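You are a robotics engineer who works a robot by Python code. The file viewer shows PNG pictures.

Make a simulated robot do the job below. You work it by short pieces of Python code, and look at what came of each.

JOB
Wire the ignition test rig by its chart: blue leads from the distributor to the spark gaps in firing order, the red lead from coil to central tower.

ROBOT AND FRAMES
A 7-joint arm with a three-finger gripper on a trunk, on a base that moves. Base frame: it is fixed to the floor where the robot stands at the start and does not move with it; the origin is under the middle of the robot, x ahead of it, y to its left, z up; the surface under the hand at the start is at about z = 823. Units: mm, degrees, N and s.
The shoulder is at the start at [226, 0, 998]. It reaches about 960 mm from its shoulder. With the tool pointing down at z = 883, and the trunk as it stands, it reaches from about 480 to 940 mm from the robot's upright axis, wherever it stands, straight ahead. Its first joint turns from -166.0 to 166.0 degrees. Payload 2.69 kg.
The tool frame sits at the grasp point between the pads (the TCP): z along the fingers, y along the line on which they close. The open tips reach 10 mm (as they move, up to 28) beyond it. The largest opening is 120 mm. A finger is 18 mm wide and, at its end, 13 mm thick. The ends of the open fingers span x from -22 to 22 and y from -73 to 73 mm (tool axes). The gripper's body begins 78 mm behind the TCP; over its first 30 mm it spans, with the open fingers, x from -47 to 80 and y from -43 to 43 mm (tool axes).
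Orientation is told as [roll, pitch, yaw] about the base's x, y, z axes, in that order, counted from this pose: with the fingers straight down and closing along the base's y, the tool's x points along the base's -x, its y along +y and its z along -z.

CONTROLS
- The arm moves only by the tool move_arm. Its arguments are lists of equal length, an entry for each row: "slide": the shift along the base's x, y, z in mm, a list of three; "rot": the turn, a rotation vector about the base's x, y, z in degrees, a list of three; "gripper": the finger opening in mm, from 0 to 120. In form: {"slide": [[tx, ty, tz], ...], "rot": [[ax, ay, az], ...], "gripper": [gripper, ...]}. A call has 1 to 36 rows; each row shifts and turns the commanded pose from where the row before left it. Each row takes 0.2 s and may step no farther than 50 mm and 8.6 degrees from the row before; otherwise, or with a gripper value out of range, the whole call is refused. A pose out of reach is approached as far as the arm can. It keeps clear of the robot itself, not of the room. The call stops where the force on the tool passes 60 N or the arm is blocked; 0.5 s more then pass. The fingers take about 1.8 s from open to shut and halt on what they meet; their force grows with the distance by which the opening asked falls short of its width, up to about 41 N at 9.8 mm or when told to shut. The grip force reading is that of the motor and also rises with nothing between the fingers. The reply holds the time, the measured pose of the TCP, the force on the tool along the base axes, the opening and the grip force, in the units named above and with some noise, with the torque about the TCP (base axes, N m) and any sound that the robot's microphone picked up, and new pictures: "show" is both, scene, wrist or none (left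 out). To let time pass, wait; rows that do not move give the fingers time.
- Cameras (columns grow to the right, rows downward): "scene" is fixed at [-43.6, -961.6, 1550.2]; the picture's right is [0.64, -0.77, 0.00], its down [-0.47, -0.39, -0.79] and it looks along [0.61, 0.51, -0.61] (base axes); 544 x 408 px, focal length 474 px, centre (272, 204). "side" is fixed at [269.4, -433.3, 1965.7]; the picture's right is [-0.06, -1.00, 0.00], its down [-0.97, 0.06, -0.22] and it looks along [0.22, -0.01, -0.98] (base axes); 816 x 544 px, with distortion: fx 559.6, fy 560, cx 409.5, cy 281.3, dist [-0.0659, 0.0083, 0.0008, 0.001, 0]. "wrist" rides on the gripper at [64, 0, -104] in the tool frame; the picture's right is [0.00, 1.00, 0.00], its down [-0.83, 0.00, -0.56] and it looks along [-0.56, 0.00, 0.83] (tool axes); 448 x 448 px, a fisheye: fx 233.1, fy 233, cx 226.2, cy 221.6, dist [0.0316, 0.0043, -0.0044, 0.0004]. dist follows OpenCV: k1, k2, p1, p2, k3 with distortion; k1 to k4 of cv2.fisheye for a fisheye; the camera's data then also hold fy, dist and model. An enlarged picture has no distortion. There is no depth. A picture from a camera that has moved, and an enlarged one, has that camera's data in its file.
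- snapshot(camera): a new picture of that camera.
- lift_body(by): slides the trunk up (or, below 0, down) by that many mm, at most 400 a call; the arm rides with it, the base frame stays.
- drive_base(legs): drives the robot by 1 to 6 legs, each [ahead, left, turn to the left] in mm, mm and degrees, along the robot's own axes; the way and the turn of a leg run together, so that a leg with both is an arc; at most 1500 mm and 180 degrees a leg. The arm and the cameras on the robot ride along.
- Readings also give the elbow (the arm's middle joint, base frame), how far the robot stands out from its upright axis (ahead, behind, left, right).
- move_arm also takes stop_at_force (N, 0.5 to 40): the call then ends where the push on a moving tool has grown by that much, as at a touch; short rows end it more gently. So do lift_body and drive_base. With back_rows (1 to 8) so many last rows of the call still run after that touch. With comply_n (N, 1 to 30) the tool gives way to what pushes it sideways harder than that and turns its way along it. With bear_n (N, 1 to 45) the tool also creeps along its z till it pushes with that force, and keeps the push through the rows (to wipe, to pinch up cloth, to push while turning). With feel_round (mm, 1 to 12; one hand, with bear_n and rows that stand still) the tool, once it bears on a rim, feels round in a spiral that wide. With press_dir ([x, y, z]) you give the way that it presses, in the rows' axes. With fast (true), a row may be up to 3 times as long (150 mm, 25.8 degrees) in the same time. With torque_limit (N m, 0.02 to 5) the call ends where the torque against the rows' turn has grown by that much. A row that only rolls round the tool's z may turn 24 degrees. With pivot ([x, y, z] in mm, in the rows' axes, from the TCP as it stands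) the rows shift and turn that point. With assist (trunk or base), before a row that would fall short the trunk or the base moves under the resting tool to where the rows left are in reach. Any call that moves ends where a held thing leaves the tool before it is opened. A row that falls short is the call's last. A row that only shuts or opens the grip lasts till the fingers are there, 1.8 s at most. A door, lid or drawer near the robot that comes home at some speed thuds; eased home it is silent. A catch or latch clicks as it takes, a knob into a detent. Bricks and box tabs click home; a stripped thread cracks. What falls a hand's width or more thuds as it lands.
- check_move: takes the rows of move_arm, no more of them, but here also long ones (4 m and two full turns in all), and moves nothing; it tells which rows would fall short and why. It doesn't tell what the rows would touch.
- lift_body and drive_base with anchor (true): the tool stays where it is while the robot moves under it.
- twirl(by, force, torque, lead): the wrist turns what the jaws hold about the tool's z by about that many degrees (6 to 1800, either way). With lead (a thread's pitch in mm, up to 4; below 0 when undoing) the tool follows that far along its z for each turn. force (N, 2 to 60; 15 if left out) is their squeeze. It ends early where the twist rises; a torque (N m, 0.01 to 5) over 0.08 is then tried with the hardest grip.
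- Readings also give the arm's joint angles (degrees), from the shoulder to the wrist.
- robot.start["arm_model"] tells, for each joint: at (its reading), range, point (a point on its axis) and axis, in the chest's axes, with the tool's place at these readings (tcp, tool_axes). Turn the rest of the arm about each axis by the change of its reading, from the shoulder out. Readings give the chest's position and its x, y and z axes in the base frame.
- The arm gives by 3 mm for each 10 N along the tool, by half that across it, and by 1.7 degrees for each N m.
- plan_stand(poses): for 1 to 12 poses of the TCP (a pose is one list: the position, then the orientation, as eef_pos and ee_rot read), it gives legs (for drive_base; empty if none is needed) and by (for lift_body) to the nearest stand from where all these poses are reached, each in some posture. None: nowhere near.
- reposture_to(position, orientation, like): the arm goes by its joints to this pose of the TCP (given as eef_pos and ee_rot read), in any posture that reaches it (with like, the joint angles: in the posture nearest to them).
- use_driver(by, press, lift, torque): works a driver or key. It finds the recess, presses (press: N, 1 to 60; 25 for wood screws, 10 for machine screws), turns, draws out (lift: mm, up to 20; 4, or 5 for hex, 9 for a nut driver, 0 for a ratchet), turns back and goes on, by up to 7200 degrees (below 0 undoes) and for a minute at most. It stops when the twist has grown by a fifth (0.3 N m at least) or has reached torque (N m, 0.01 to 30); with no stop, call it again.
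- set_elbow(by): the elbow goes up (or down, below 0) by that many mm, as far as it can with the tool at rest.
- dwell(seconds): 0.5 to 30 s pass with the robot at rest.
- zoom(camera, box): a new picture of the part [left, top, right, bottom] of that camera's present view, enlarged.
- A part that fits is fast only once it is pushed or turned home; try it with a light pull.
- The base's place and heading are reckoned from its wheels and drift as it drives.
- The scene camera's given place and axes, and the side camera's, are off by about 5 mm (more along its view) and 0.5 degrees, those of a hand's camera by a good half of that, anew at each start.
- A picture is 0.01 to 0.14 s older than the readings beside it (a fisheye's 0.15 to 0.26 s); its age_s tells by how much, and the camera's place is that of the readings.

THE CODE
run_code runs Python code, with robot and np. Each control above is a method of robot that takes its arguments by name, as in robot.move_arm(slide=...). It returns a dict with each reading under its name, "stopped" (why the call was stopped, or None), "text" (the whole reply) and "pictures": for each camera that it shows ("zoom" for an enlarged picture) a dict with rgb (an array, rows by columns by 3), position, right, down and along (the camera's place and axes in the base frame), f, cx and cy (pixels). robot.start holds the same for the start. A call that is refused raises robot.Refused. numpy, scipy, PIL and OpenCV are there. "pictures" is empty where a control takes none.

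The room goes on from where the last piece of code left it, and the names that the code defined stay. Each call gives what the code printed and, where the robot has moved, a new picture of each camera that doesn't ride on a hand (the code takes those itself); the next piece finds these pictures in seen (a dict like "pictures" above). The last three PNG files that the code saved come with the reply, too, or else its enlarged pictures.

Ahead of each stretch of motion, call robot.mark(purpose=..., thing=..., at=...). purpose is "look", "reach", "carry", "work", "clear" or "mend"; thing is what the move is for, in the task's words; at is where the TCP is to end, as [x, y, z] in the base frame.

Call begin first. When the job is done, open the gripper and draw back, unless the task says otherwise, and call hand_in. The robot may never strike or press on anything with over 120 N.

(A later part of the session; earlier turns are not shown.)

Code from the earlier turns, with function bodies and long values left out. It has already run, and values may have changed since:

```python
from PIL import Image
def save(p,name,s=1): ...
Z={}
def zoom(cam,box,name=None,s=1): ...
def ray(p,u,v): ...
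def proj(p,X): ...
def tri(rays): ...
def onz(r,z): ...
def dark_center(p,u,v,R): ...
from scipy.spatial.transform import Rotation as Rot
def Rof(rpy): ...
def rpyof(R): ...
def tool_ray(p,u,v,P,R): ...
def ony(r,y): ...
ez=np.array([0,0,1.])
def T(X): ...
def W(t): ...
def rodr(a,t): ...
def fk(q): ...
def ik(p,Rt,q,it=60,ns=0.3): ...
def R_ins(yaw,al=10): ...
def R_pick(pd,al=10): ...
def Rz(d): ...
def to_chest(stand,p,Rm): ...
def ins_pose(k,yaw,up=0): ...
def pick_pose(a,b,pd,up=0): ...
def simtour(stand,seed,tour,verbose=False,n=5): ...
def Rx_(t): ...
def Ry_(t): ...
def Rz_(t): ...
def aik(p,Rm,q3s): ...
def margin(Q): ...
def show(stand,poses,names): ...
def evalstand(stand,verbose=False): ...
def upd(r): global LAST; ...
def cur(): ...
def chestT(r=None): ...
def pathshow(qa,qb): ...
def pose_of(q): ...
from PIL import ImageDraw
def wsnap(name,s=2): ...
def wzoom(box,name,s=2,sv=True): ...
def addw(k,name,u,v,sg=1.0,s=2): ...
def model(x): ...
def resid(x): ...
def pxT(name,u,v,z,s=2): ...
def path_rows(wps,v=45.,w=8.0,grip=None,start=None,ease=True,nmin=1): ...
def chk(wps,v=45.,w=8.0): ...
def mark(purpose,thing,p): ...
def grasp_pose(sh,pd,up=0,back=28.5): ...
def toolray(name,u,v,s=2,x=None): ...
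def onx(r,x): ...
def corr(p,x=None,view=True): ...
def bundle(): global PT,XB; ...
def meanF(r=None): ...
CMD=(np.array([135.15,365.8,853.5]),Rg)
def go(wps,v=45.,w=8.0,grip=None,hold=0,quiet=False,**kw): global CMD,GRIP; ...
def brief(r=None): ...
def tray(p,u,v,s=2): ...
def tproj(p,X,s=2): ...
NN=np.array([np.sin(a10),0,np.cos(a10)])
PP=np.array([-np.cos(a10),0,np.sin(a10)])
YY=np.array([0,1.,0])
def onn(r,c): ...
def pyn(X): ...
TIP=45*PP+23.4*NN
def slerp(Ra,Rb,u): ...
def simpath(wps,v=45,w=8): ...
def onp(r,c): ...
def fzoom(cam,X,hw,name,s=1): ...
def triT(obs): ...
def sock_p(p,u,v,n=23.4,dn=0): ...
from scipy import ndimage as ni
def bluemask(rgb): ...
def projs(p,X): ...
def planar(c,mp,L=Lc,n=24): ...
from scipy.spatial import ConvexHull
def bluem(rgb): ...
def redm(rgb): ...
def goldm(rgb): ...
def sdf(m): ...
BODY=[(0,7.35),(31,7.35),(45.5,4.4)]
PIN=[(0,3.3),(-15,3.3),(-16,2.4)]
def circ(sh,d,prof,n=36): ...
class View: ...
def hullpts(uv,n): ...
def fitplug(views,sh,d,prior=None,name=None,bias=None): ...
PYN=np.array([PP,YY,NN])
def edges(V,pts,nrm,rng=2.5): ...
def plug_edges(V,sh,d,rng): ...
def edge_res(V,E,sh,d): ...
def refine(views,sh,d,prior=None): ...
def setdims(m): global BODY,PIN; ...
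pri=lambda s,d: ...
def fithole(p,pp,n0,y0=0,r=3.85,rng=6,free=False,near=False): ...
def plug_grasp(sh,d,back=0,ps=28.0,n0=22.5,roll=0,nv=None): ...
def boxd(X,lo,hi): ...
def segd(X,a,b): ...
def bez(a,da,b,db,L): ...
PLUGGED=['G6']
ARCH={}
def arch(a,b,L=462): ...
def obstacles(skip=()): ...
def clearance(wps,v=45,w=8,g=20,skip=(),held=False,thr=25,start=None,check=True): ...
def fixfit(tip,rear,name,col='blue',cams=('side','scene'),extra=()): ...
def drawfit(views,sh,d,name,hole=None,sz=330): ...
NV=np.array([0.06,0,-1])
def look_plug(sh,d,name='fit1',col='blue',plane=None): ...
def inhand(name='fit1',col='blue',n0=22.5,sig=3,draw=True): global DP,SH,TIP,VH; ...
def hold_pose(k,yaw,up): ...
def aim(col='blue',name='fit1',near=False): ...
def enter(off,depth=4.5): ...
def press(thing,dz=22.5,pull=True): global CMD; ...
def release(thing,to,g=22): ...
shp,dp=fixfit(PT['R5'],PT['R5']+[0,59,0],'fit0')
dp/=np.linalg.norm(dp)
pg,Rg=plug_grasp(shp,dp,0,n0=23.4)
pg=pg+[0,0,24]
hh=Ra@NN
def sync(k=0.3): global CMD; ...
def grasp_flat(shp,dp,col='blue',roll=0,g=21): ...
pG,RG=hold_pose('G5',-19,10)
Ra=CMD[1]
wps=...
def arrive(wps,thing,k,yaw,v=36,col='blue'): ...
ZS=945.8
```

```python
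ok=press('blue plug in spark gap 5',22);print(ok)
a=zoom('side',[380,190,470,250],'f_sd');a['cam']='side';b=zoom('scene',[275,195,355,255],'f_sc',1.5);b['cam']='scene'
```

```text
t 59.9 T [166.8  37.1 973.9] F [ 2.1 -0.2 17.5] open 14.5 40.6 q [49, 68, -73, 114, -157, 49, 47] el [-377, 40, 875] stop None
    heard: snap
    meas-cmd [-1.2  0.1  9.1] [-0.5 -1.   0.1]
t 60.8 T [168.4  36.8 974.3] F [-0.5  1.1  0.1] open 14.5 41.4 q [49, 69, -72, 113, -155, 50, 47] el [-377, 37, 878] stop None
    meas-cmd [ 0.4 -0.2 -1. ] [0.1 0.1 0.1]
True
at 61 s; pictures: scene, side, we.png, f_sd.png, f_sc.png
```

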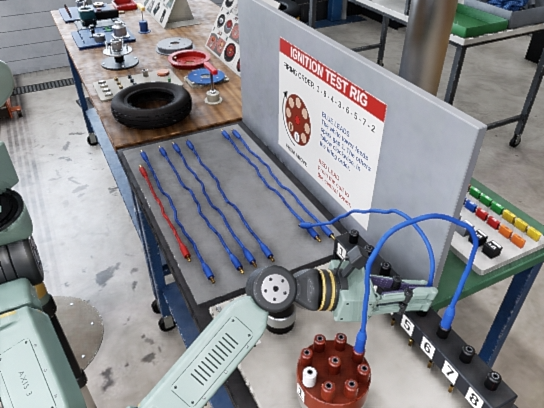

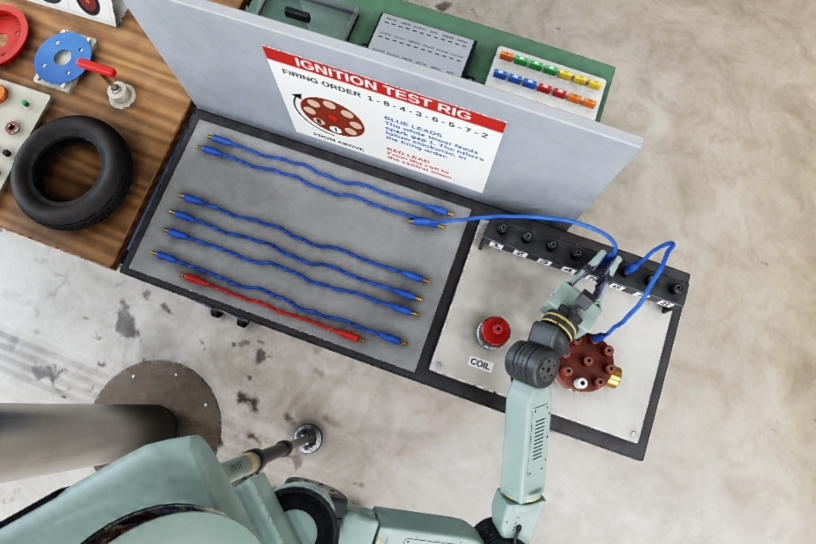

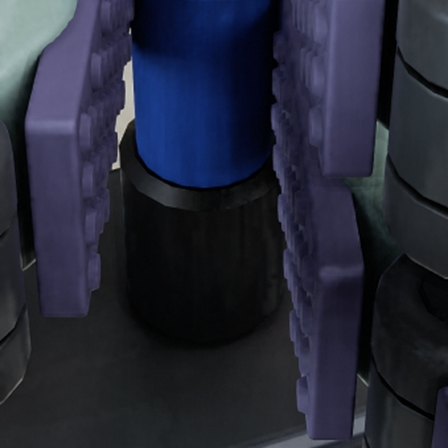

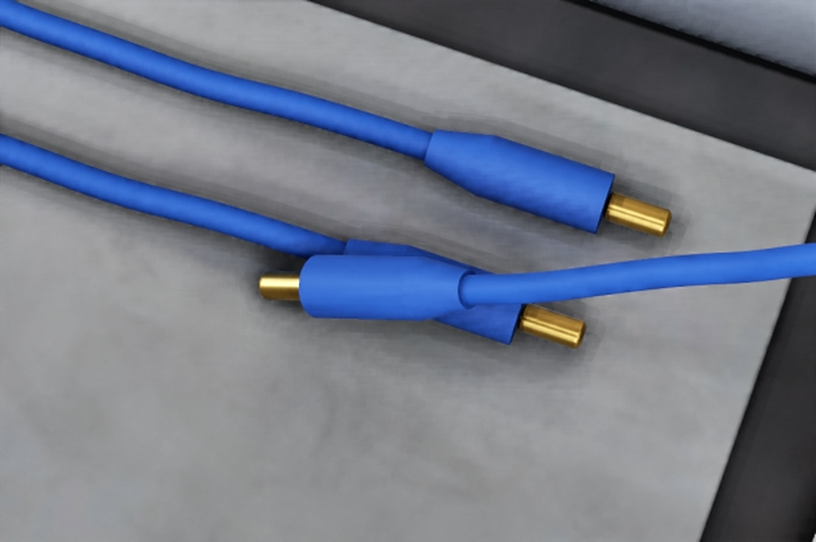

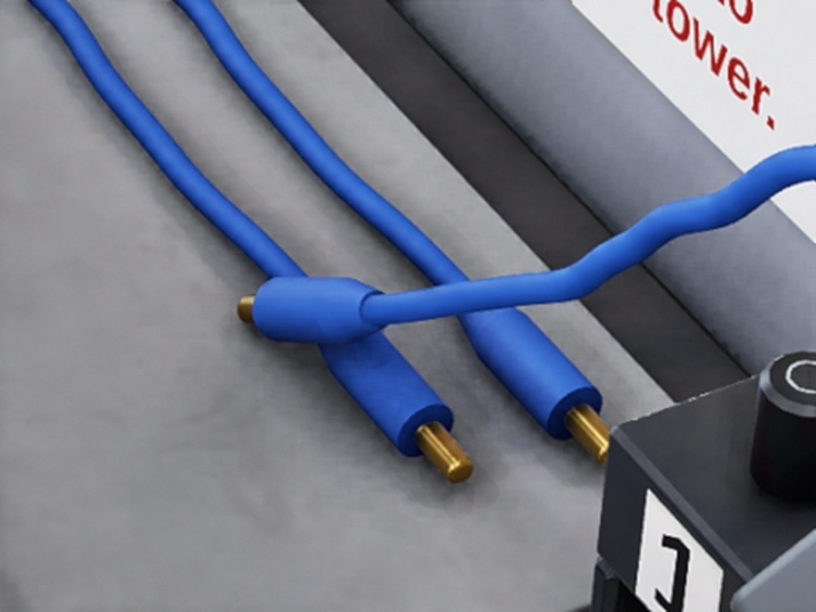

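```python
def press(thing,dz=22.5):
    global CMD
    mark('work','press home '+thing,CMD[0]-[0,0,13])
    r=go([(CMD[0]-[0,0,dz],None)],v=3.2,stop_at_force=24,hold=2);snap='snap' in r['text']
    if not snap or r['stopped']: 
        wzoom([191,205,261,265],'we',1);return False
    F=meanF()[2];mark('work','light pull on '+thing,cur()[0])
    go([(CMD[0]+[0,0,0.30*F+7.2],None)],v=6,hold=2)
    if meanF()[2]>-2: go([(CMD[0]+[0,0,0.55*(meanF()[2]+4)],None)],v=6,hold=2)
    wzoom([191,205,261,265],'we',1)
    return True
go([(CMD[0]+[0,0,2.4],None)],v=6,hold=2)
PLUGGED.append('G5')
tp=triT([('f_sd',259,287,1),('f_sc',238,309,1.5)])[0];re=triT([('f_sd',468,288,1),('f_sc',374,308,1.5)])[0]
shf,df=fixfit(tp,re,'fit0')
def trail(k,sh,d,L=462): return bez(PT[k]+[0,0,44],ez,sh-44*d,-d*0.6+ez*0.1,L)
ARCH['c']=trail('G5',shf,df)
pg,Rg=plug_grasp(shf,df,28,nv=NV);Ra=CMD[1];hh=Ra@NN
wps=[(CMD[0]-20*hh+[0,0,14],Ra),(np.array([112,85,1012]),slerp(Ra,Rg,0.1)),(np.array([100,230,1005]),slerp(Ra,Rg,0.5)),(np.array([128,395,950]),slerp(Ra,Rg,0.87)),(plug_grasp(shf,df,52,nv=NV)[0]-[5,0,0],Rg),(pg,Rg)]
clearance(wps,g=22,skip=['plugG5'])
```

```text
t 61.5 T [168.7  36.6 974.5] F [-1.9  2.5 -3.5] open 14.5 41.3 q [49, 70, -72, 113, -154, 50, 47] el [-378, 38, 882] stop None
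    meas-cmd [ 0.7 -0.4 -3.2] [0.3 0.4 0.3]
shoulder [173.1 403.9 834.6] dir [-0.065, 0.804, -0.59] az 95 pitch 36 res 0.05
clear [('c', (-11, 'fing', 0.0)), ('G5', (3, 'fing', 0.0)), ('T3', (5, 'body', 0.0)), ('T4', (17, 'body', 0.03)), ('plugG6', (17, 'fing', 0.0)), ('G4', (18, 'fing', 0.0)), ('plugT6', (19, 'body', 0.03)), ('T6', (20, 'body', 0.0)), ('G6', (21, 'fing', 0.0))] ik 3.3 0 [-11. 104. -90.  82. -98. 109. 134.]
13 rows: every row is in reach
at 62 s; pictures: scene, side, fit0.png
```

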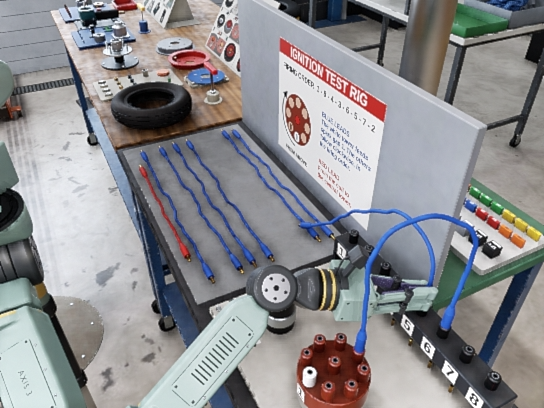

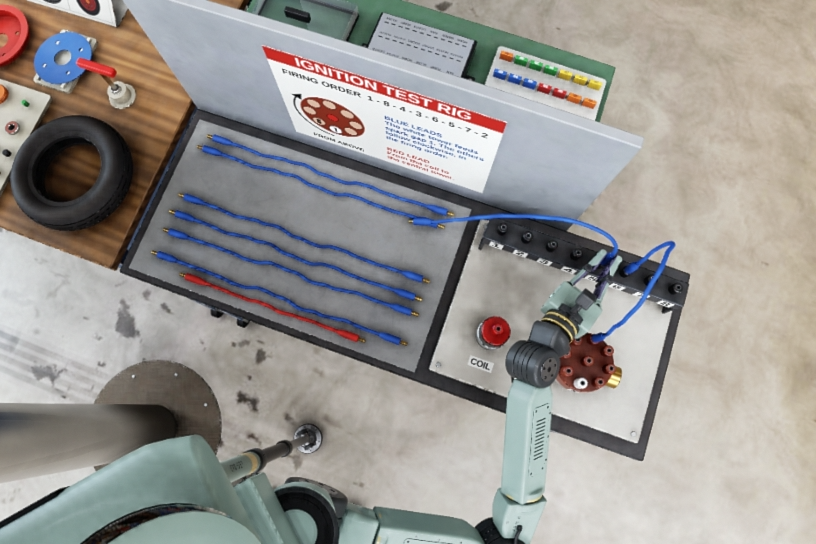

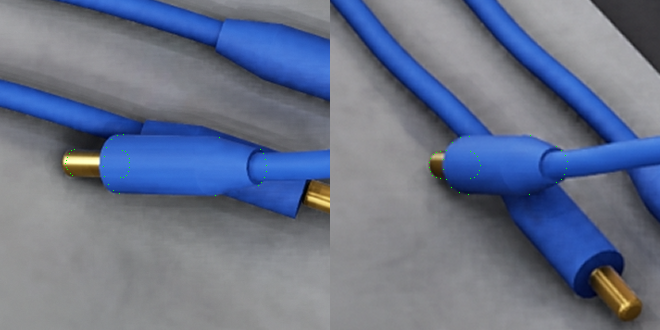

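```python
def grasp_free(shf,df,nv,col='blue',g=21):
    sh,d=look_plug(shf,df,'fit0',col)
    if np.linalg.norm(sh-shf)>6: print('CHECK');return False
    d=d+df;d/=np.linalg.norm(d)
    pg,Rg=plug_grasp(sh,d,0,nv=nv)
    go([(pg,Rg)],v=10,grip=g,quiet=True)
    if np.linalg.norm(meanF())>6: brief();print('FORCE');return False
    go([(pg,Rg)],grip=0,hold=2);inhand(col=col);return True
release('plug in spark gap 5',wps[1][0])
mark('reach','free plug of the lead in gap 5',plug_grasp(shf,df,0,nv=NV)[0])
go(wps,v=42,hold=2);sync()
print(grasp_free(shf,df,NV));ARCH.pop('c')
pG,RG=hold_pose('T5',15,10);Ra=CMD[1]
wps=[(CMD[0]+[-8,0,45],slerp(Ra,RG,0.05)),(np.array([90,290,1000]),slerp(Ra,RG,0.4)),(np.array([10,120,1022]),slerp(Ra,RG,0.8)),(np.array([-14,5,1016]),slerp(Ra,RG,0.97)),(pG+[-9,-1,7],RG),(pG,RG)]
clearance(wps+[(pG-[0,0,27],RG)],v=38,g=15,held=True)
```

```text
t 65.8 T [168.6 406.  894.1] F [0.2 0.  0.1] open 21.5 0.1 q [-11, 106, -93, 82, -95, 106, 134] el [-102, 240, 1099] stop None
    meas-cmd [-0.6 -0.5 -0.2] [ 0.1  0.  -0.1]
seen-expected (p,y,n) [-22.2  -1.6 -25.2] angles [ 2.3 10.2] res 0.11
CHECK
False
clear [('T5', (-15, 'held', 1.0)), ('T7', (5, 'fing', 1.0)), ('plugT6', (8, 'fing', 1.0)), ('T2', (9, 'knuck', 1.0)), ('a6', (11, 'fing', 1.0)), ('TC', (11, 'fing', 1.0)), ('T6', (14, 'fing', 1.0)), ('T1', (17, 'knuck', 1.0)), ('T4', (24, 'held', 0.82))] ik 0.0 7 [ 72.  66. -66. 101. -63.  50. -43.]
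18 rows: every row is in reach
at 66 s; pictures: scene, side, fit0.png
```

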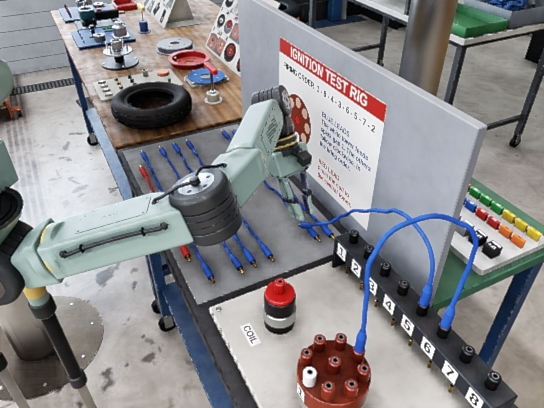

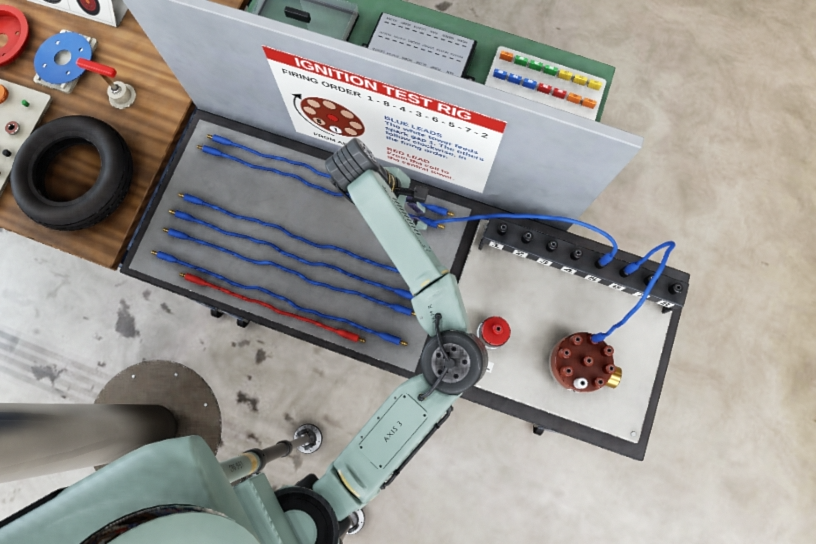

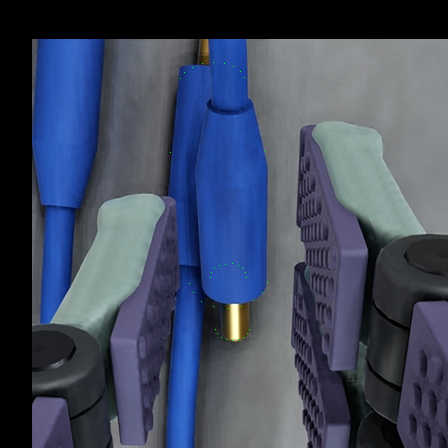

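```python
def coarse(V,s0,d0,rng=6):
    im=ni.gaussian_filter(V.p['rgb'].astype(float),(1.0,1.0,0));gy,gx=np.gradient(im,axis=(0,1))
    ub=V.pr(circ(s0,d0,BODY));up=V.pr(circ(s0,d0,PIN));hb=ConvexHull(ub);k=V.scale(s0);P_=[];N_=[]
    for wh,uv,n in((0,ub,100),(1,up,90)):
        i,j,w=hullpts(uv,n);pt=uv[i]*(1-w)+uv[j]*w;tg=uv[j]-uv[i];tg/=np.linalg.norm(tg,axis=1)[:,None]
        ok=np.ones(n,bool) if wh==0 else (pt@hb.equations[:,:2].T+hb.equations[:,2]).max(1)>0.8*k
        P_.append(pt[ok]);N_.append(np.c_[tg[:,1],-tg[:,0]][ok])
    P_=np.vstack(P_);N_=np.vstack(N_);best=(0,0,0);R_=int(rng*k);H,Wd=im.shape[:2]
    for du in range(-R_,R_+1):
        for dv in range(-R_,R_+1):
            u=np.clip((P_[:,0]+du).round().astype(int),0,Wd-1);v=np.clip((P_[:,1]+dv).round().astype(int),0,H-1)
            g=np.linalg.norm(gx[v,u]*N_[:,:1]+gy[v,u]*N_[:,1:],axis=1);s=np.sqrt(np.minimum(g,25)).mean()
            if s>best[0]: best=(s,du,dv)
    return best[1],best[2]
def shift_in_plane(V,s0,du,dv,nn):
    u,v=V.pr(s0)[0]+[du,dv];dd=V.R@[(u-V.p['cx'])/V.p['f'],(v-V.p['cy'])/V.p['f'],1]
    return V.o+dd*((s0-V.o)@nn)/(dd@nn)
def look_plug(sh,d,name='fit1',col='blue',plane=None):
    p=wzoom([166,135,286,255],'wl',sv=False);V=View(p,'tool',col);P_,R_=CMD
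    s0=R_.T@(sh-P_);d0=R_.T@d;nn=R_.T@(plane if plane is not None else R_@NN)
    pri=lambda s,dd:[((dd-d0)@nn)/0.02,((s-s0)@nn)/1.0]
    s1=shift_in_plane(V,s0,*coarse(V,s0,d0),nn)
    F=refine([V],s1,d0,prior=pri);F=refine([V],*F[:2],prior=pri);drawfit([V],F[0],F[1],name,sz=400)
    print('seen-expected (p,y,n)',pyn(F[0]-s0),'angles',np.degrees(PYN@F[1])[1:],'res',round(F[2],2));return P_+R_@F[0],R_@F[1]
def inhand(name='fit1',col='blue',n0=22.5,sig=2,draw=True):
    global TIP,SH,DP,VH
    p=wzoom([176,155,276,265],'wh',sv=False);V=View(p,'tool',col);VH=V
    pri=lambda s,dd:[(dd@NN)/0.04,(s@NN-n0)/sig];s0=28.5*PP+n0*NN-0.3*YY
    s1=shift_in_plane(V,s0,*coarse(V,s0,PP,4),NN)
    F=refine([V],s1,PP,prior=pri);F=refine([V],*F[:2],prior=pri);F=refine([V],*F[:2],prior=pri)
    SH,DP=F[:2];TIP=SH+16.1*DP
    if draw: drawfit([V],SH,DP,name,sz=400)
    print('in hand: shoulder',pyn(SH),'tip',pyn(TIP),'angles',np.degrees(PYN@DP)[1:],'res',round(F[2],3))
print(grasp_free(shf,df,NV))
pG,RG=hold_pose('T5',15,10);Ra=CMD[1]
wps=[(CMD[0]+[-8,0,45],slerp(Ra,RG,0.05)),(np.array([90,290,1000]),slerp(Ra,RG,0.4)),(np.array([10,120,1022]),slerp(Ra,RG,0.8)),(np.array([-14,5,1016]),slerp(Ra,RG,0.97)),(pG+[-9,-1,7],RG),(pG,RG)]
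clearance(wps+[(pG-[0,0,27],RG)],v=38,g=15,held=True)
```

```text
seen-expected (p,y,n) [-0.8 -1.  -0.1] angles [0.5 0.9] res 0.04
t 67.9 T [173.9 394.3 869.2] F [ 0. -0. -0.] open 15.3 40.4 q [-10, 104, -95, 83, -96, 104, 133] el [-98, 234, 1086] stop None
    meas-cmd [ 0.7 -0.1 -0.7] [ 0.1  0.4 -0.1]
in hand: shoulder [27.1 -0.4 21.2] tip [43.2 -0.5 21.6] angles [-0.5  1.3] res 0.042
True
clear [('T5', (-14, 'held', 1.0)), ('T7', (3, 'fing', 1.0)), ('plugT6', (5, 'fing', 1.0)), ('T2', (8, 'knuck', 1.0)), ('a6', (9, 'fing', 1.0)), ('TC', (11, 'fing', 1.0)), ('T6', (11, 'fing', 1.0)), ('T1', (15, 'prox', 1.0)), ('T4', (24, 'held', 0.82))] ik 0.0 7 [ 72.  66. -67. 101. -63.  50. -43.]
18 rows: every row is in reach
at 68 s; pictures: scene, side, fit0.png, fit1.png
```

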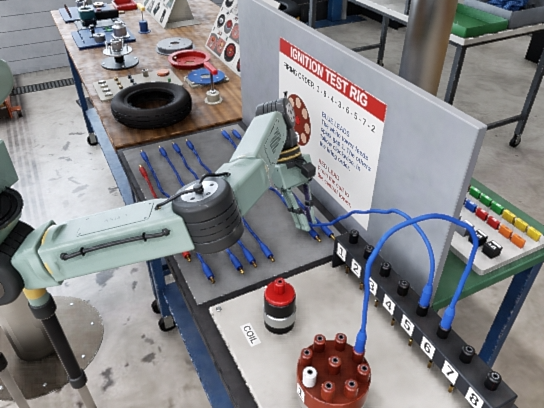

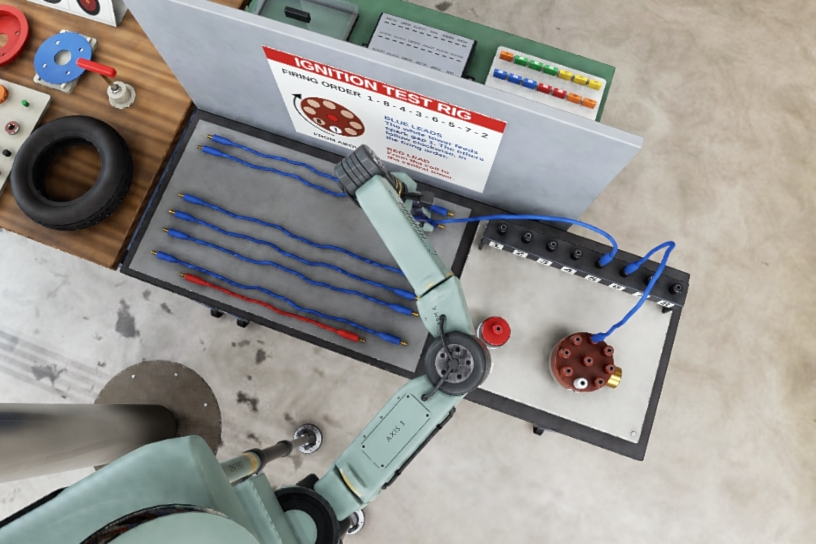

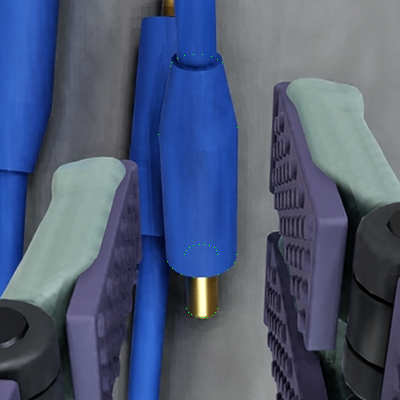

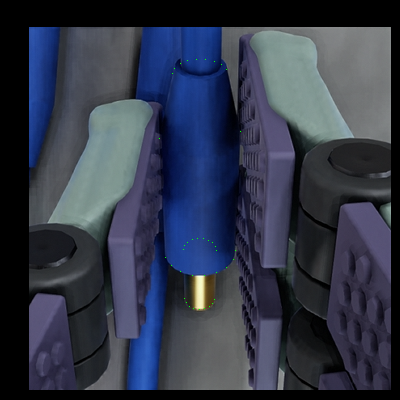

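```python
def aim(col='blue',name='fit1',near=False):
    inhand(col=col,n0=SH@NN,sig=2.0,draw=False)
    zt=0.5*(cur()[0][2]+CMD[0][2]);pp=zt-ZS
    p=wzoom([191,212,261,272],'wk',sv=False)
    H,rr,scv=fithole(p,pp,TIP@NN,TIP[1],rng=4.5,near=near,r=3.95)
    off=H-pyn(TIP);V=View(p,'tool',col)
    im=Image.fromarray(p['rgb']);dr=ImageDraw.Draw(im)
    for t in np.arange(0,6.28,.4): dr.point(tuple(V.pr(PYN.T@H+3.95*(np.cos(t)*YY+np.sin(t)*NN))[0]),fill=(0,255,255))
    for uv in V.pr(circ(SH,DP,PIN[1:],12)): dr.point(tuple(uv),fill=(0,255,0))
    im.crop((64,40,384,360)).save(name+'.png')
    print('hole-tip (p,y,n)',off,'r',rr,'score',scv);return off
off=arrive(wps,'blue lead from gap 5 to its distributor tower','T5',15,v=38)
```

```text
t 71.6 T [  9.5 -32.3 998.8] F [ 0.4 -0.3 -0.7] open 15.3 40.7 q [70, 68, -63, 101, -64, 51, -39] el [-509, 48, 880] stop None
    meas-cmd [ 0.7  0.8 -0.2] [ 0.1  0.2 -0.1]
in hand: shoulder [28.5 -0.4 21.8] tip [44.6 -0.6 21.6] angles [-0.7 -0.7] res 0.04
hole-tip (p,y,n) [8.5 1.1 2.2] r 4.004 score 7.38
t 73.8 T [ 10.3 -33.  986.6] F [-1.9  1.   3.1] open 15.3 41.2 q [70, 67, -64, 100, -64, 51, -40] el [-508, 51, 871] stop None
    meas-cmd [-1.1  0.3  0.7] [ 0.2  0.3 -0.1]
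(array([40.5, -0.7, 20.9]), np.float64(3.992), np.float64(3.76)) [44.6 -0.6 21.6]
at 74 s; pictures: scene, side, fit0.png, we.png
```

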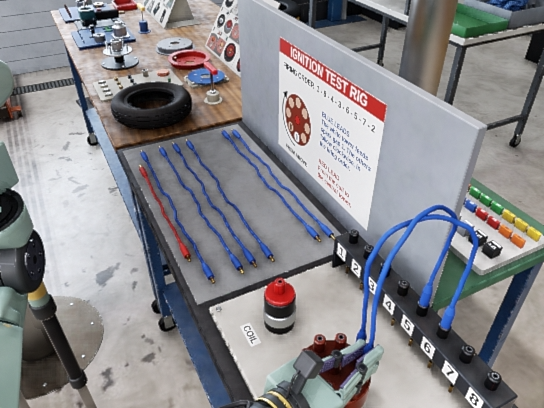

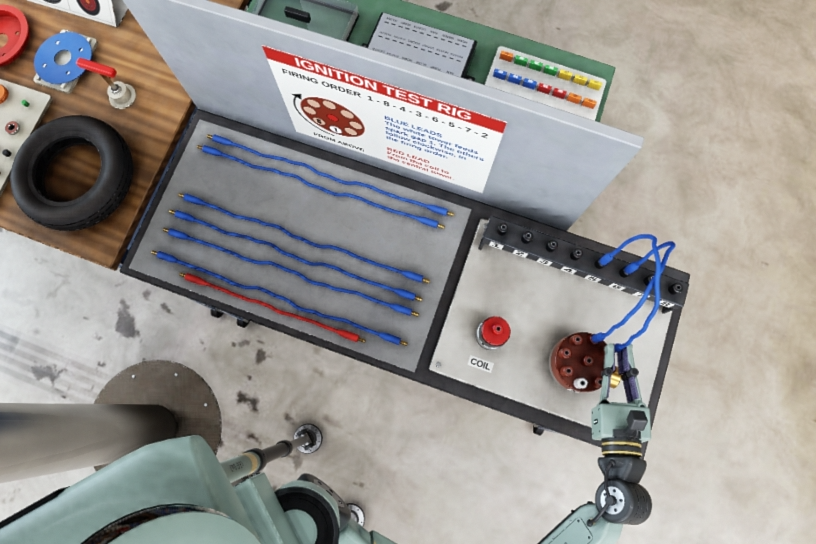

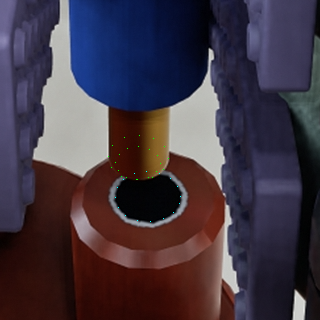

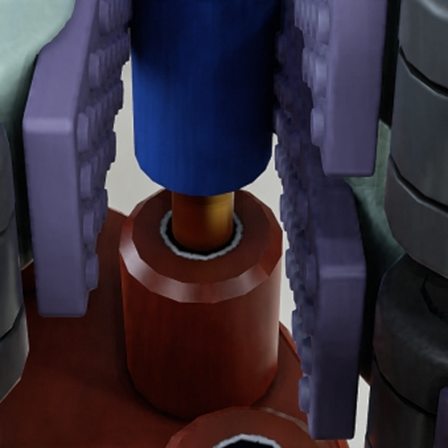

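```python
def press(thing,dz=22.5):
    global CMD
    mark('work','press home '+thing,CMD[0]-[0,0,13]);F=meanF();lat=np.clip(0.35*F[:2],-1,1)
    p1=CMD[0]+[lat[0],lat[1],0]
    r=go([(p1-[0,0,3],None),(p1-[0,0,dz],None)],v=3.2,stop_at_force=24,hold=2);snap='snap' in r['text']
    if not snap or r['stopped']: 
        wzoom([191,205,261,265],'we',0.7);return False
    F=meanF()[2];mark('work','light pull on '+thing,cur()[0])
    go([(CMD[0]+[0,0,0.32*F+6.0],None)],v=6,hold=2)
    if meanF()[2]>-2: go([(CMD[0]+[0,0,0.55*(meanF()[2]+4)],None)],v=6,hold=2)
    wzoom([191,205,261,265],'we',0.7)
    return True
ok=press('blue plug in the tower for gap 5');print(ok)
PLUGGED.append('T5');ARCH['a5']=arch('G5','T5')
def find_flat(k,col='blue'):
    shp,dp=fixfit(PT[k],PT[k]+[0,59,0],'fit0',col);dp[2]=0;dp/=np.linalg.norm(dp);shp[2]=830.5;return shp,dp
shp,dp=find_flat('R7')
pg,Rg=plug_grasp(shp,dp,0,n0=23.4);pg=pg+[0,0,24];Ra=CMD[1];hh=Ra@NN
wps=[(CMD[0]-22*hh+[0,0,12],Ra),(np.array([-30,20,1015]),slerp(Ra,Rg,0.1)),(np.array([50,200,1015]),slerp(Ra,Rg,0.5)),(pg+[-10,-12,45],slerp(Ra,Rg,0.95)),(pg,Rg)]
clearance(wps,g=22,skip=['plugT5'],thr=40)
```

```text
t 76.0 T [  8.9 -32.7 973.6] F [ 0.9  0.  20.2] open 15.3 40.6 q [71, 64, -65, 101, -64, 50, -43] el [-506, 54, 857] stop None
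    heard: snap
    meas-cmd [-1.9  0.3 10.2] [-0.  -1.3 -0.4]
t 77.1 T [ 11.2 -34.5 976. ] F [-2.1  0.4 -1.7] open 15.3 40.5 q [70, 66, -65, 101, -65, 51, -41] el [-506, 53, 864] stop None
    meas-cmd [ 0.4 -1.5  0.1] [-0.   0.3 -0.2]
t 77.8 T [ 11.5 -34.5 976.3] F [-1.6  0.5 -8.3] open 15.3 41.4 q [70, 66, -65, 101, -65, 51, -41] el [-505, 53, 864] stop None
    meas-cmd [ 0.7 -1.5 -0.9] [-0.   0.9  0. ]
True
shoulder [183.6 358.4 831.5] dir [0.008, -1.0, 0.023] az -90 pitch -1 res 0.07
clear [('a5', (-10, 'fing', 0.0)), ('plugT6', (3, 'fing', 0.0)), ('T5', (3, 'fing', 0.0)), ('a6', (7, 'fing', 0.0)), ('T7', (9, 'fing', 0.0)), ('T6', (11, 'fing', 0.0)), ('TC', (12, 'fing', 0.0)), ('T2', (13, 'knuck', 0.0)), ('T1', (19, 'prox', 0.0))] ik 0.0 13 [ -7. 107. -95.  75. -80.  97. -50.]
16 rows: every row is in reach
at 78 s; pictures: scene, side, we.png, fit0.png
```

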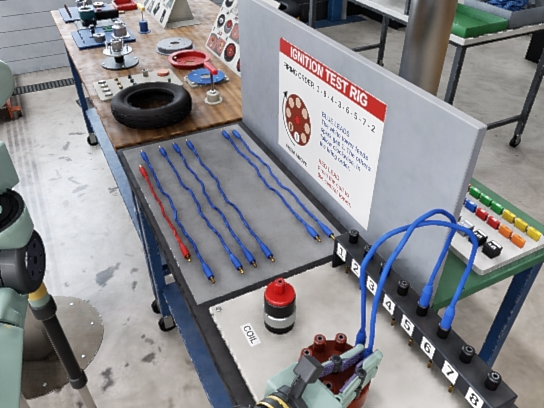

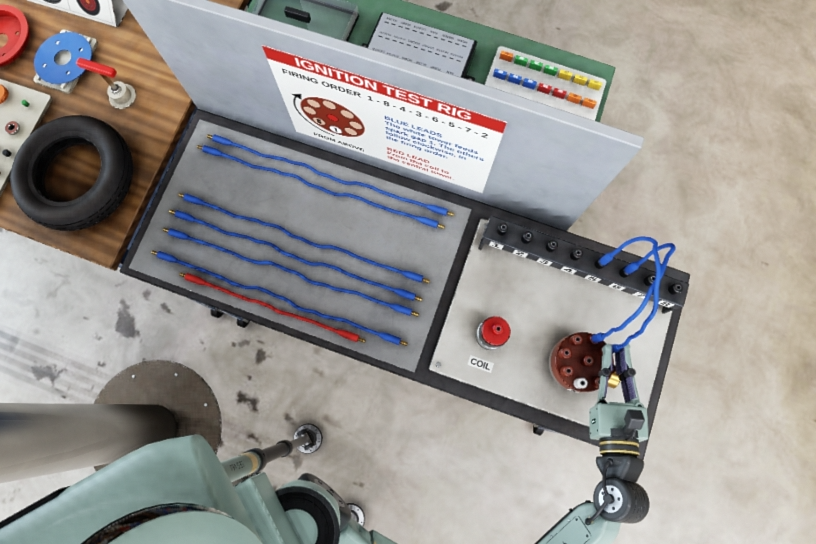

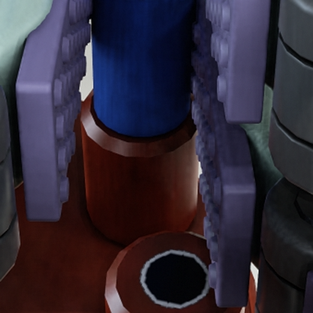

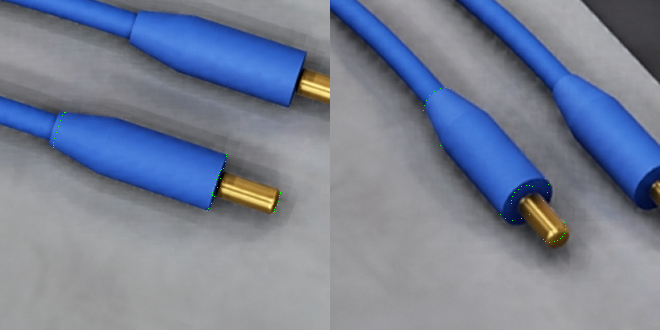

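```python
def press(thing,dz=22.5):
    global CMD
    mark('work','press home '+thing,CMD[0]-[0,0,13]);F=meanF();lat=np.clip(0.35*F[:2],-1,1)
    p1=CMD[0]+[lat[0],lat[1],0]
    r=go([(p1-[0,0,3],None),(p1-[0,0,dz],None)],v=3.2,stop_at_force=24,hold=2);snap='snap' in r['text']
    if not snap or r['stopped']: 
        wzoom([191,205,261,265],'we',0.7);return False
    F=meanF()[2];mark('work','light pull on '+thing,cur()[0])
    go([(CMD[0]+[0,0,0.28*F+7.4],None)],v=6,hold=2)
    if meanF()[2]>-1.5: go([(CMD[0]+[0,0,1.0+0.5*max(meanF()[2]+1,0)],None)],v=6,hold=2)
    wzoom([191,205,261,265],'we',0.7)
    return True
def release(thing,to,g=22):
    mark('clear',thing,to)
    go([(CMD[0]+[0,0,max(0.4*meanF()[2],-2)],None)],grip=g,hold=1,quiet=True)
def planar_R(Ra,Rb,u,us=None):
    """tilt the plug in one plane by share u and spin it about its axis by share us"""
    us=u if us is None else us
    da,db=Ra@PP,Rb@PP;ax=np.cross(da,db);ang=np.arctan2(np.linalg.norm(ax),da@db);ax/=np.linalg.norm(ax)
    Rt=Rot.from_rotvec(ax*ang).as_matrix();psi=Rot.from_matrix(Rb@(Rt@Ra).T).as_rotvec()@db
    R1=Rot.from_rotvec(ax*ang*u).as_matrix()@Ra
    return Rot.from_rotvec((R1@PP)*psi*us).as_matrix()@R1
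def via(Ra,Rb,X,u,us=None):
    """waypoint given by the plug's shoulder position"""
    Rm=planar_R(Ra,Rb,u,us);return np.array(X,float)-Rm@SH,Rm
release('plug in the tower for gap 5',wps[1][0])
mark('reach','third blue lead, right plug',pg-[0,0,24])
go(wps,v=42,hold=2);sync()
print(grasp_flat(shp,dp))
pG,RG=hold_pose('G4',-8,10);Ra=CMD[1]
wps=[via(Ra,RG,[183,360,875],0.03),via(Ra,RG,[184,325,950],0.25),via(Ra,RG,[186,245,988],0.55),via(Ra,RG,[187,150,992],0.85),via(Ra,RG,[187,92,984],0.99),(pG,RG)]
clearance(wps+[(pG-[0,0,27],RG)],v=36,g=15,held=True,thr=40)
```

```text
t 82.5 T [183.4 385.5 877.1] F [ 0.5  0.3 -0.3] open 22.1 0.2 q [-7, 108, -96, 74, -79, 95, -50] el [-112, 221, 1106] stop None
    meas-cmd [ 0.  -0.9 -0.8] [ 0.2  0.1 -0. ]
seen-expected (p,y,n) [-1.1  0.2 -0. ] angles [0.5 1.3] res 0.02
dz by vision 0.0
t 83.6 T [185.8 387.3 853.3] F [ 0.3  0.3 -0. ] open 22.1 0.1 q [-7, 106, -97, 76, -80, 93, -50] el [-113, 216, 1098] stop None
    meas-cmd [ 2.4 -0.2 -0.6] [ 0.1 -0.1  0.1]
t 85.0 T [185.8 387.3 853.3] F [-0.2 -0.2 -0.1] open 14.4 40.8 q [-7, 106, -97, 76, -80, 93, -50] el [-113, 216, 1098] stop None
    meas-cmd [ 2.4 -0.2 -0.6] [ 0.1 -0.1  0.1]
in hand: shoulder [28.6 -0.4 23.7] tip [44.7 -0.4 23.9] angles [-0.3  0.9] res 0.056
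True
clear [('G4', (-14, 'held', 1.0)), ('rail', (12, 'held', 1.0)), ('T3', (15, 'body', 1.0)), ('T4', (17, 'body', 1.0)), ('G3', (21, 'fing', 1.0)), ('plugG5', (21, 'fing', 0.98)), ('G5', (21, 'fing', 1.0)), ('G1', (25, 'held', 0.57)), ('G2', (25, 'held', 0.7))] ik 0.0 14 [  47.   60.  -65.  116. -143.   49.   27.]
19 rows: every row is in reach
at 85 s; pictures: scene, side, fit0.png, fit1.png
```

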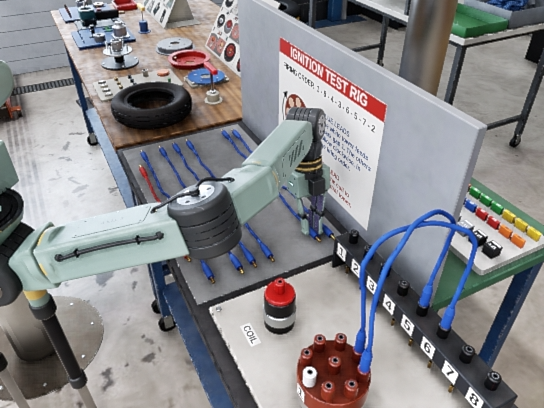

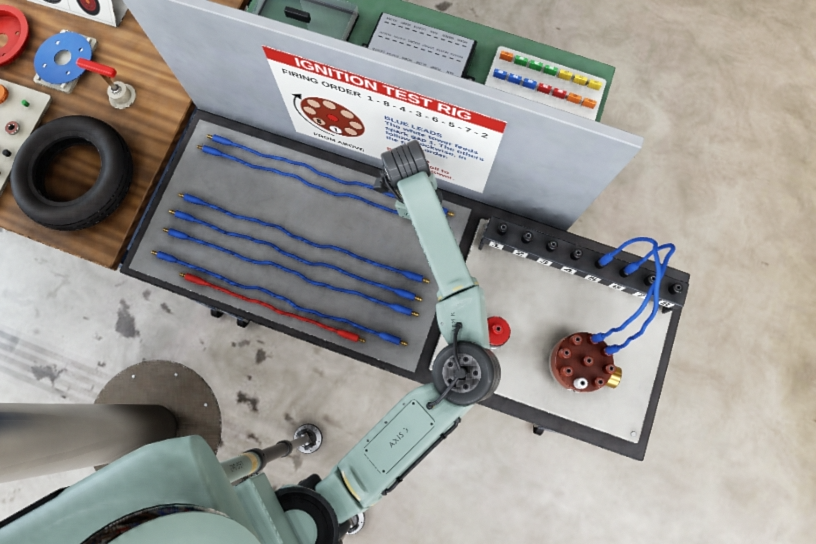

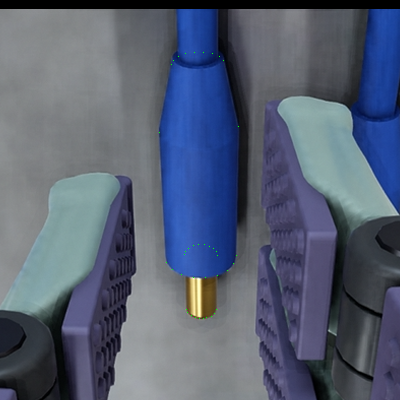

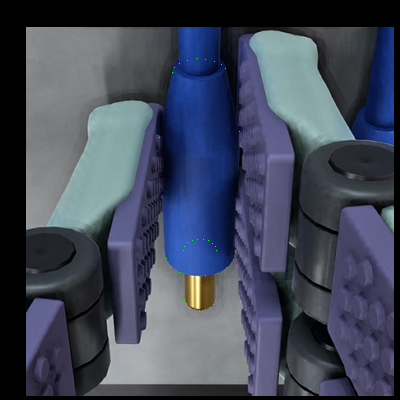

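```python
off=arrive(wps,'blue lead to spark gap 4','G4',-8,v=36)
```

```text
t 89.1 T [ 164.2   83.1 1000.7] F [-0.2  0.1 -0.9] open 15.0 41.0 q [47, 66, -66, 116, -141, 49, 31] el [-373, 43, 863] stop None
    meas-cmd [-0.  -0.   0.2] [-0.2  0.  -0.1]
in hand: shoulder [29.5 -0.3 24.3] tip [45.6 -0.3 24.1] angles [ 0.  -0.5] res 0.032
hole-tip (p,y,n) [ 9.3 -1.1  1.4] r 4.007 score 4.1
t 90.9 T [165.3  84.1 989.4] F [ 0.4 -0.3  3.3] open 15.0 41.0 q [48, 64, -67, 116, -143, 48, 31] el [-371, 51, 852] stop None
    meas-cmd [-0.4  0.1  2.6] [-0.3 -0.4  0. ]
(array([42.3,  0.1, 23.1]), np.float64(4.003), np.float64(6.47)) [45.6 -0.3 24.1]
at 91 s; pictures: scene, side, fit0.png, we.png
```

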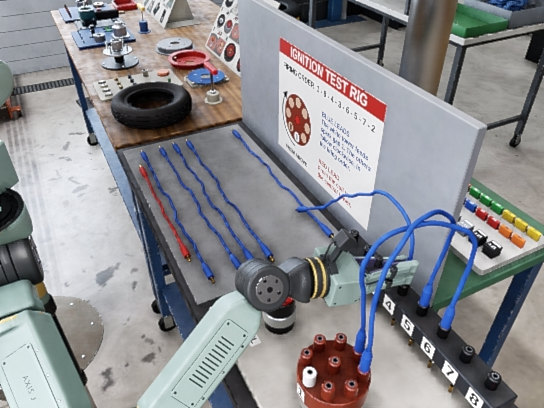

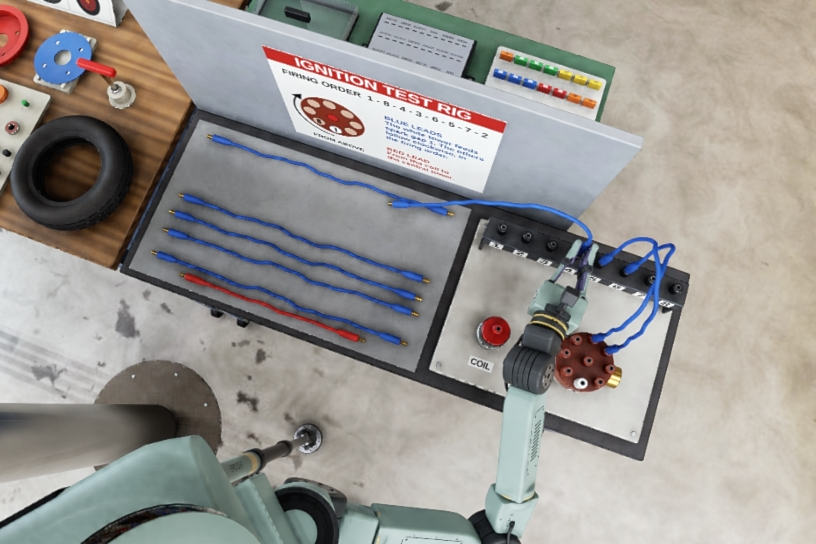

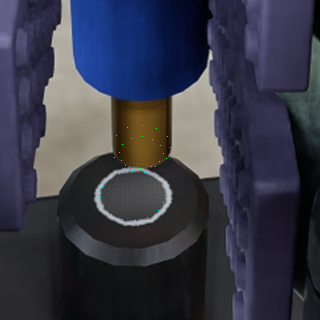

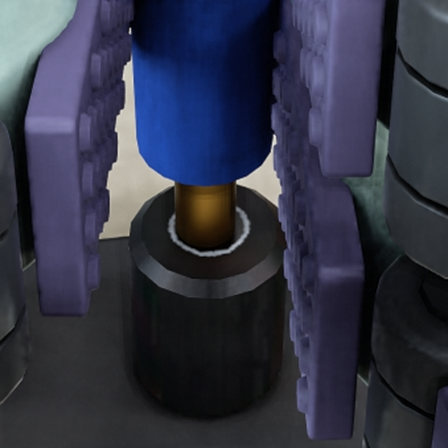

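```python
ok=press('blue plug in spark gap 4');print(ok)
PLUGGED.append('G4');ARCH['c4']=trail('G4',np.array([196,452,835.]),np.array([0,.76,-.65]))
shp,dp=find_flat('R4')
pg,Rg=plug_grasp(shp,dp,0,n0=23.4);pg=pg+[0,0,24];Ra=CMD[1];hh=Ra@NN
wps=[(CMD[0]-20*hh+[0,0,14],Ra),(np.array([108,130,1010]),slerp(Ra,Rg,0.15)),(np.array([78,260,985]),slerp(Ra,Rg,0.6)),(pg+[3,-12,35],slerp(Ra,Rg,0.96)),(pg,Rg)]
clearance(wps,g=22,skip=['plugG4'],thr=40)
```

```text
t 93.1 T [165.4  83.7 974.1] F [ 1.9 -1.4 18.5] open 14.7 41.0 q [48, 61, -68, 116, -145, 46, 30] el [-378, 56, 838] stop None
    heard: snap
    meas-cmd [-0.4 -0.1  9.8] [-0.2 -1.4 -0.1]
t 94.2 T [166.7  84.9 975.5] F [-0.8 -1.1 -3.7] open 14.7 40.9 q [48, 63, -68, 116, -144, 48, 31] el [-373, 51, 847] stop None
    meas-cmd [ 0.8  1.1 -1.4] [ 0.2  0.4 -0.3]
True
shoulder [ 60.8 348.1 831.7] dir [0.004, -1.0, 0.029] az -90 pitch -2 res 0.04
clear [('c4', (-10, 'fing', 0.0)), ('G4', (2, 'fing', 0.0)), ('T3', (17, 'body', 0.0)), ('plugG5', (18, 'fing', 0.0)), ('G3', (19, 'fing', 0.0)), ('T4', (20, 'body', 0.0)), ('G5', (20, 'fing', 0.0)), ('a5', (23, 'fing', 0.0)), ('rail', (31, 'fing', 0.0))] ik 0.0 16 [ 10. 107. -86. 105. -79.  97. -35.]
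17 rows: every row is in reach
at 94 s; pictures: scene, side, we.png, fit0.png
```

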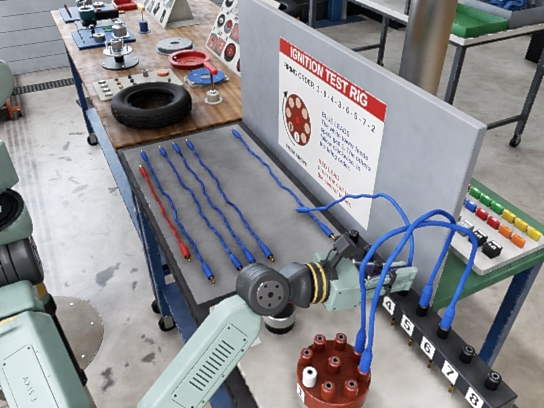

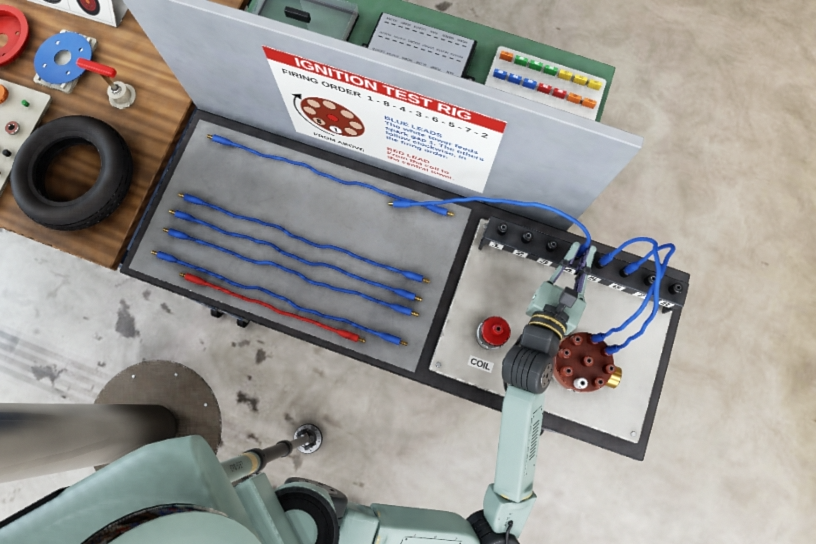

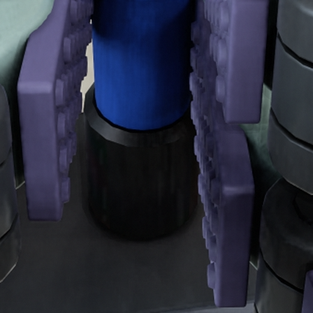

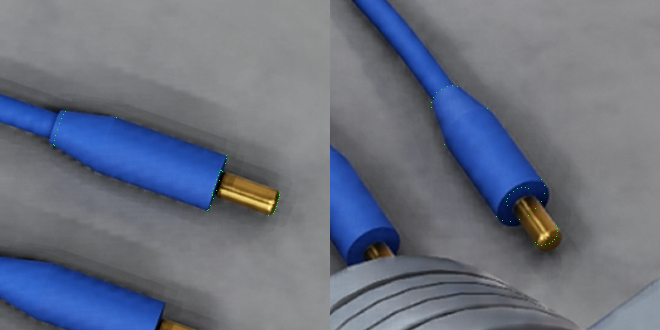

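```python
release('plug in spark gap 4',wps[1][0])
mark('reach','fourth blue lead, right plug',pg-[0,0,24])
go(wps,v=42,hold=2);sync()
print(grasp_flat(shp,dp))
pG,RG=hold_pose('G3',0,10);Ra=CMD[1]
wps=[via(Ra,RG,[61,346,875],0.03),via(Ra,RG,[66,310,945],0.27),via(Ra,RG,[90,225,985],0.62),via(Ra,RG,[140,150,990],0.92),via(Ra,RG,[178,132,982],1),(pG,RG)]
clearance(wps+[(pG-[0,0,27],RG)],v=36,g=15,held=True,thr=40)
```

```text
t 98.8 T [ 62.3 376.6 877.4] F [ 0.2 -0.  -0.2] open 21.2 0.0 q [10, 108, -88, 105, -78, 96, -35] el [-171, 143, 1115] stop None
    meas-cmd [ 1.6  0.5 -0.5] [-0.4 -0.  -0. ]
seen-expected (p,y,n) [-0.5  0.7  0.5] angles [0.6 1.5] res 0.02
dz by vision -0.5
t 100.1 T [ 61.7 376.1 854.8] F [-0.5 -0.2  0.5] open 21.2 0.1 q [10, 107, -90, 106, -80, 94, -35] el [-172, 139, 1103] stop None
    meas-cmd [ 0.6 -0.6  1.1] [ 0.1 -0.3 -0.2]
t 101.5 T [ 61.8 376.1 854.7] F [ 0.1 -0.1  0.1] open 14.1 41.3 q [10, 107, -90, 106, -80, 94, -35] el [-172, 139, 1103] stop None
    meas-cmd [ 0.7 -0.5  1. ] [ 0.1 -0.3 -0.2]
in hand: shoulder [28.2 -0.4 24. ] tip [44.3 -0.5 24.2] angles [-0.4  0.6] res 0.051
True
clear [('G3', (-14, 'held', 1.0)), ('rail', (11, 'held', 1.0)), ('C', (18, 'wrist', 1.0)), ('plugG4', (21, 'fing', 0.96)), ('G4', (21, 'fing', 1.0)), ('c4', (22, 'fing', 0.94)), ('G2', (22, 'fing', 1.0)), ('coil', (27, 'body', 1.0)), ('T4', (37, 'body', 1.0))] ik 0.0 15 [  46.   57.  -65.  118. -136.   48.   20.]
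18 rows: every row is in reach
at 102 s; pictures: scene, side, fit0.png, fit1.png
```

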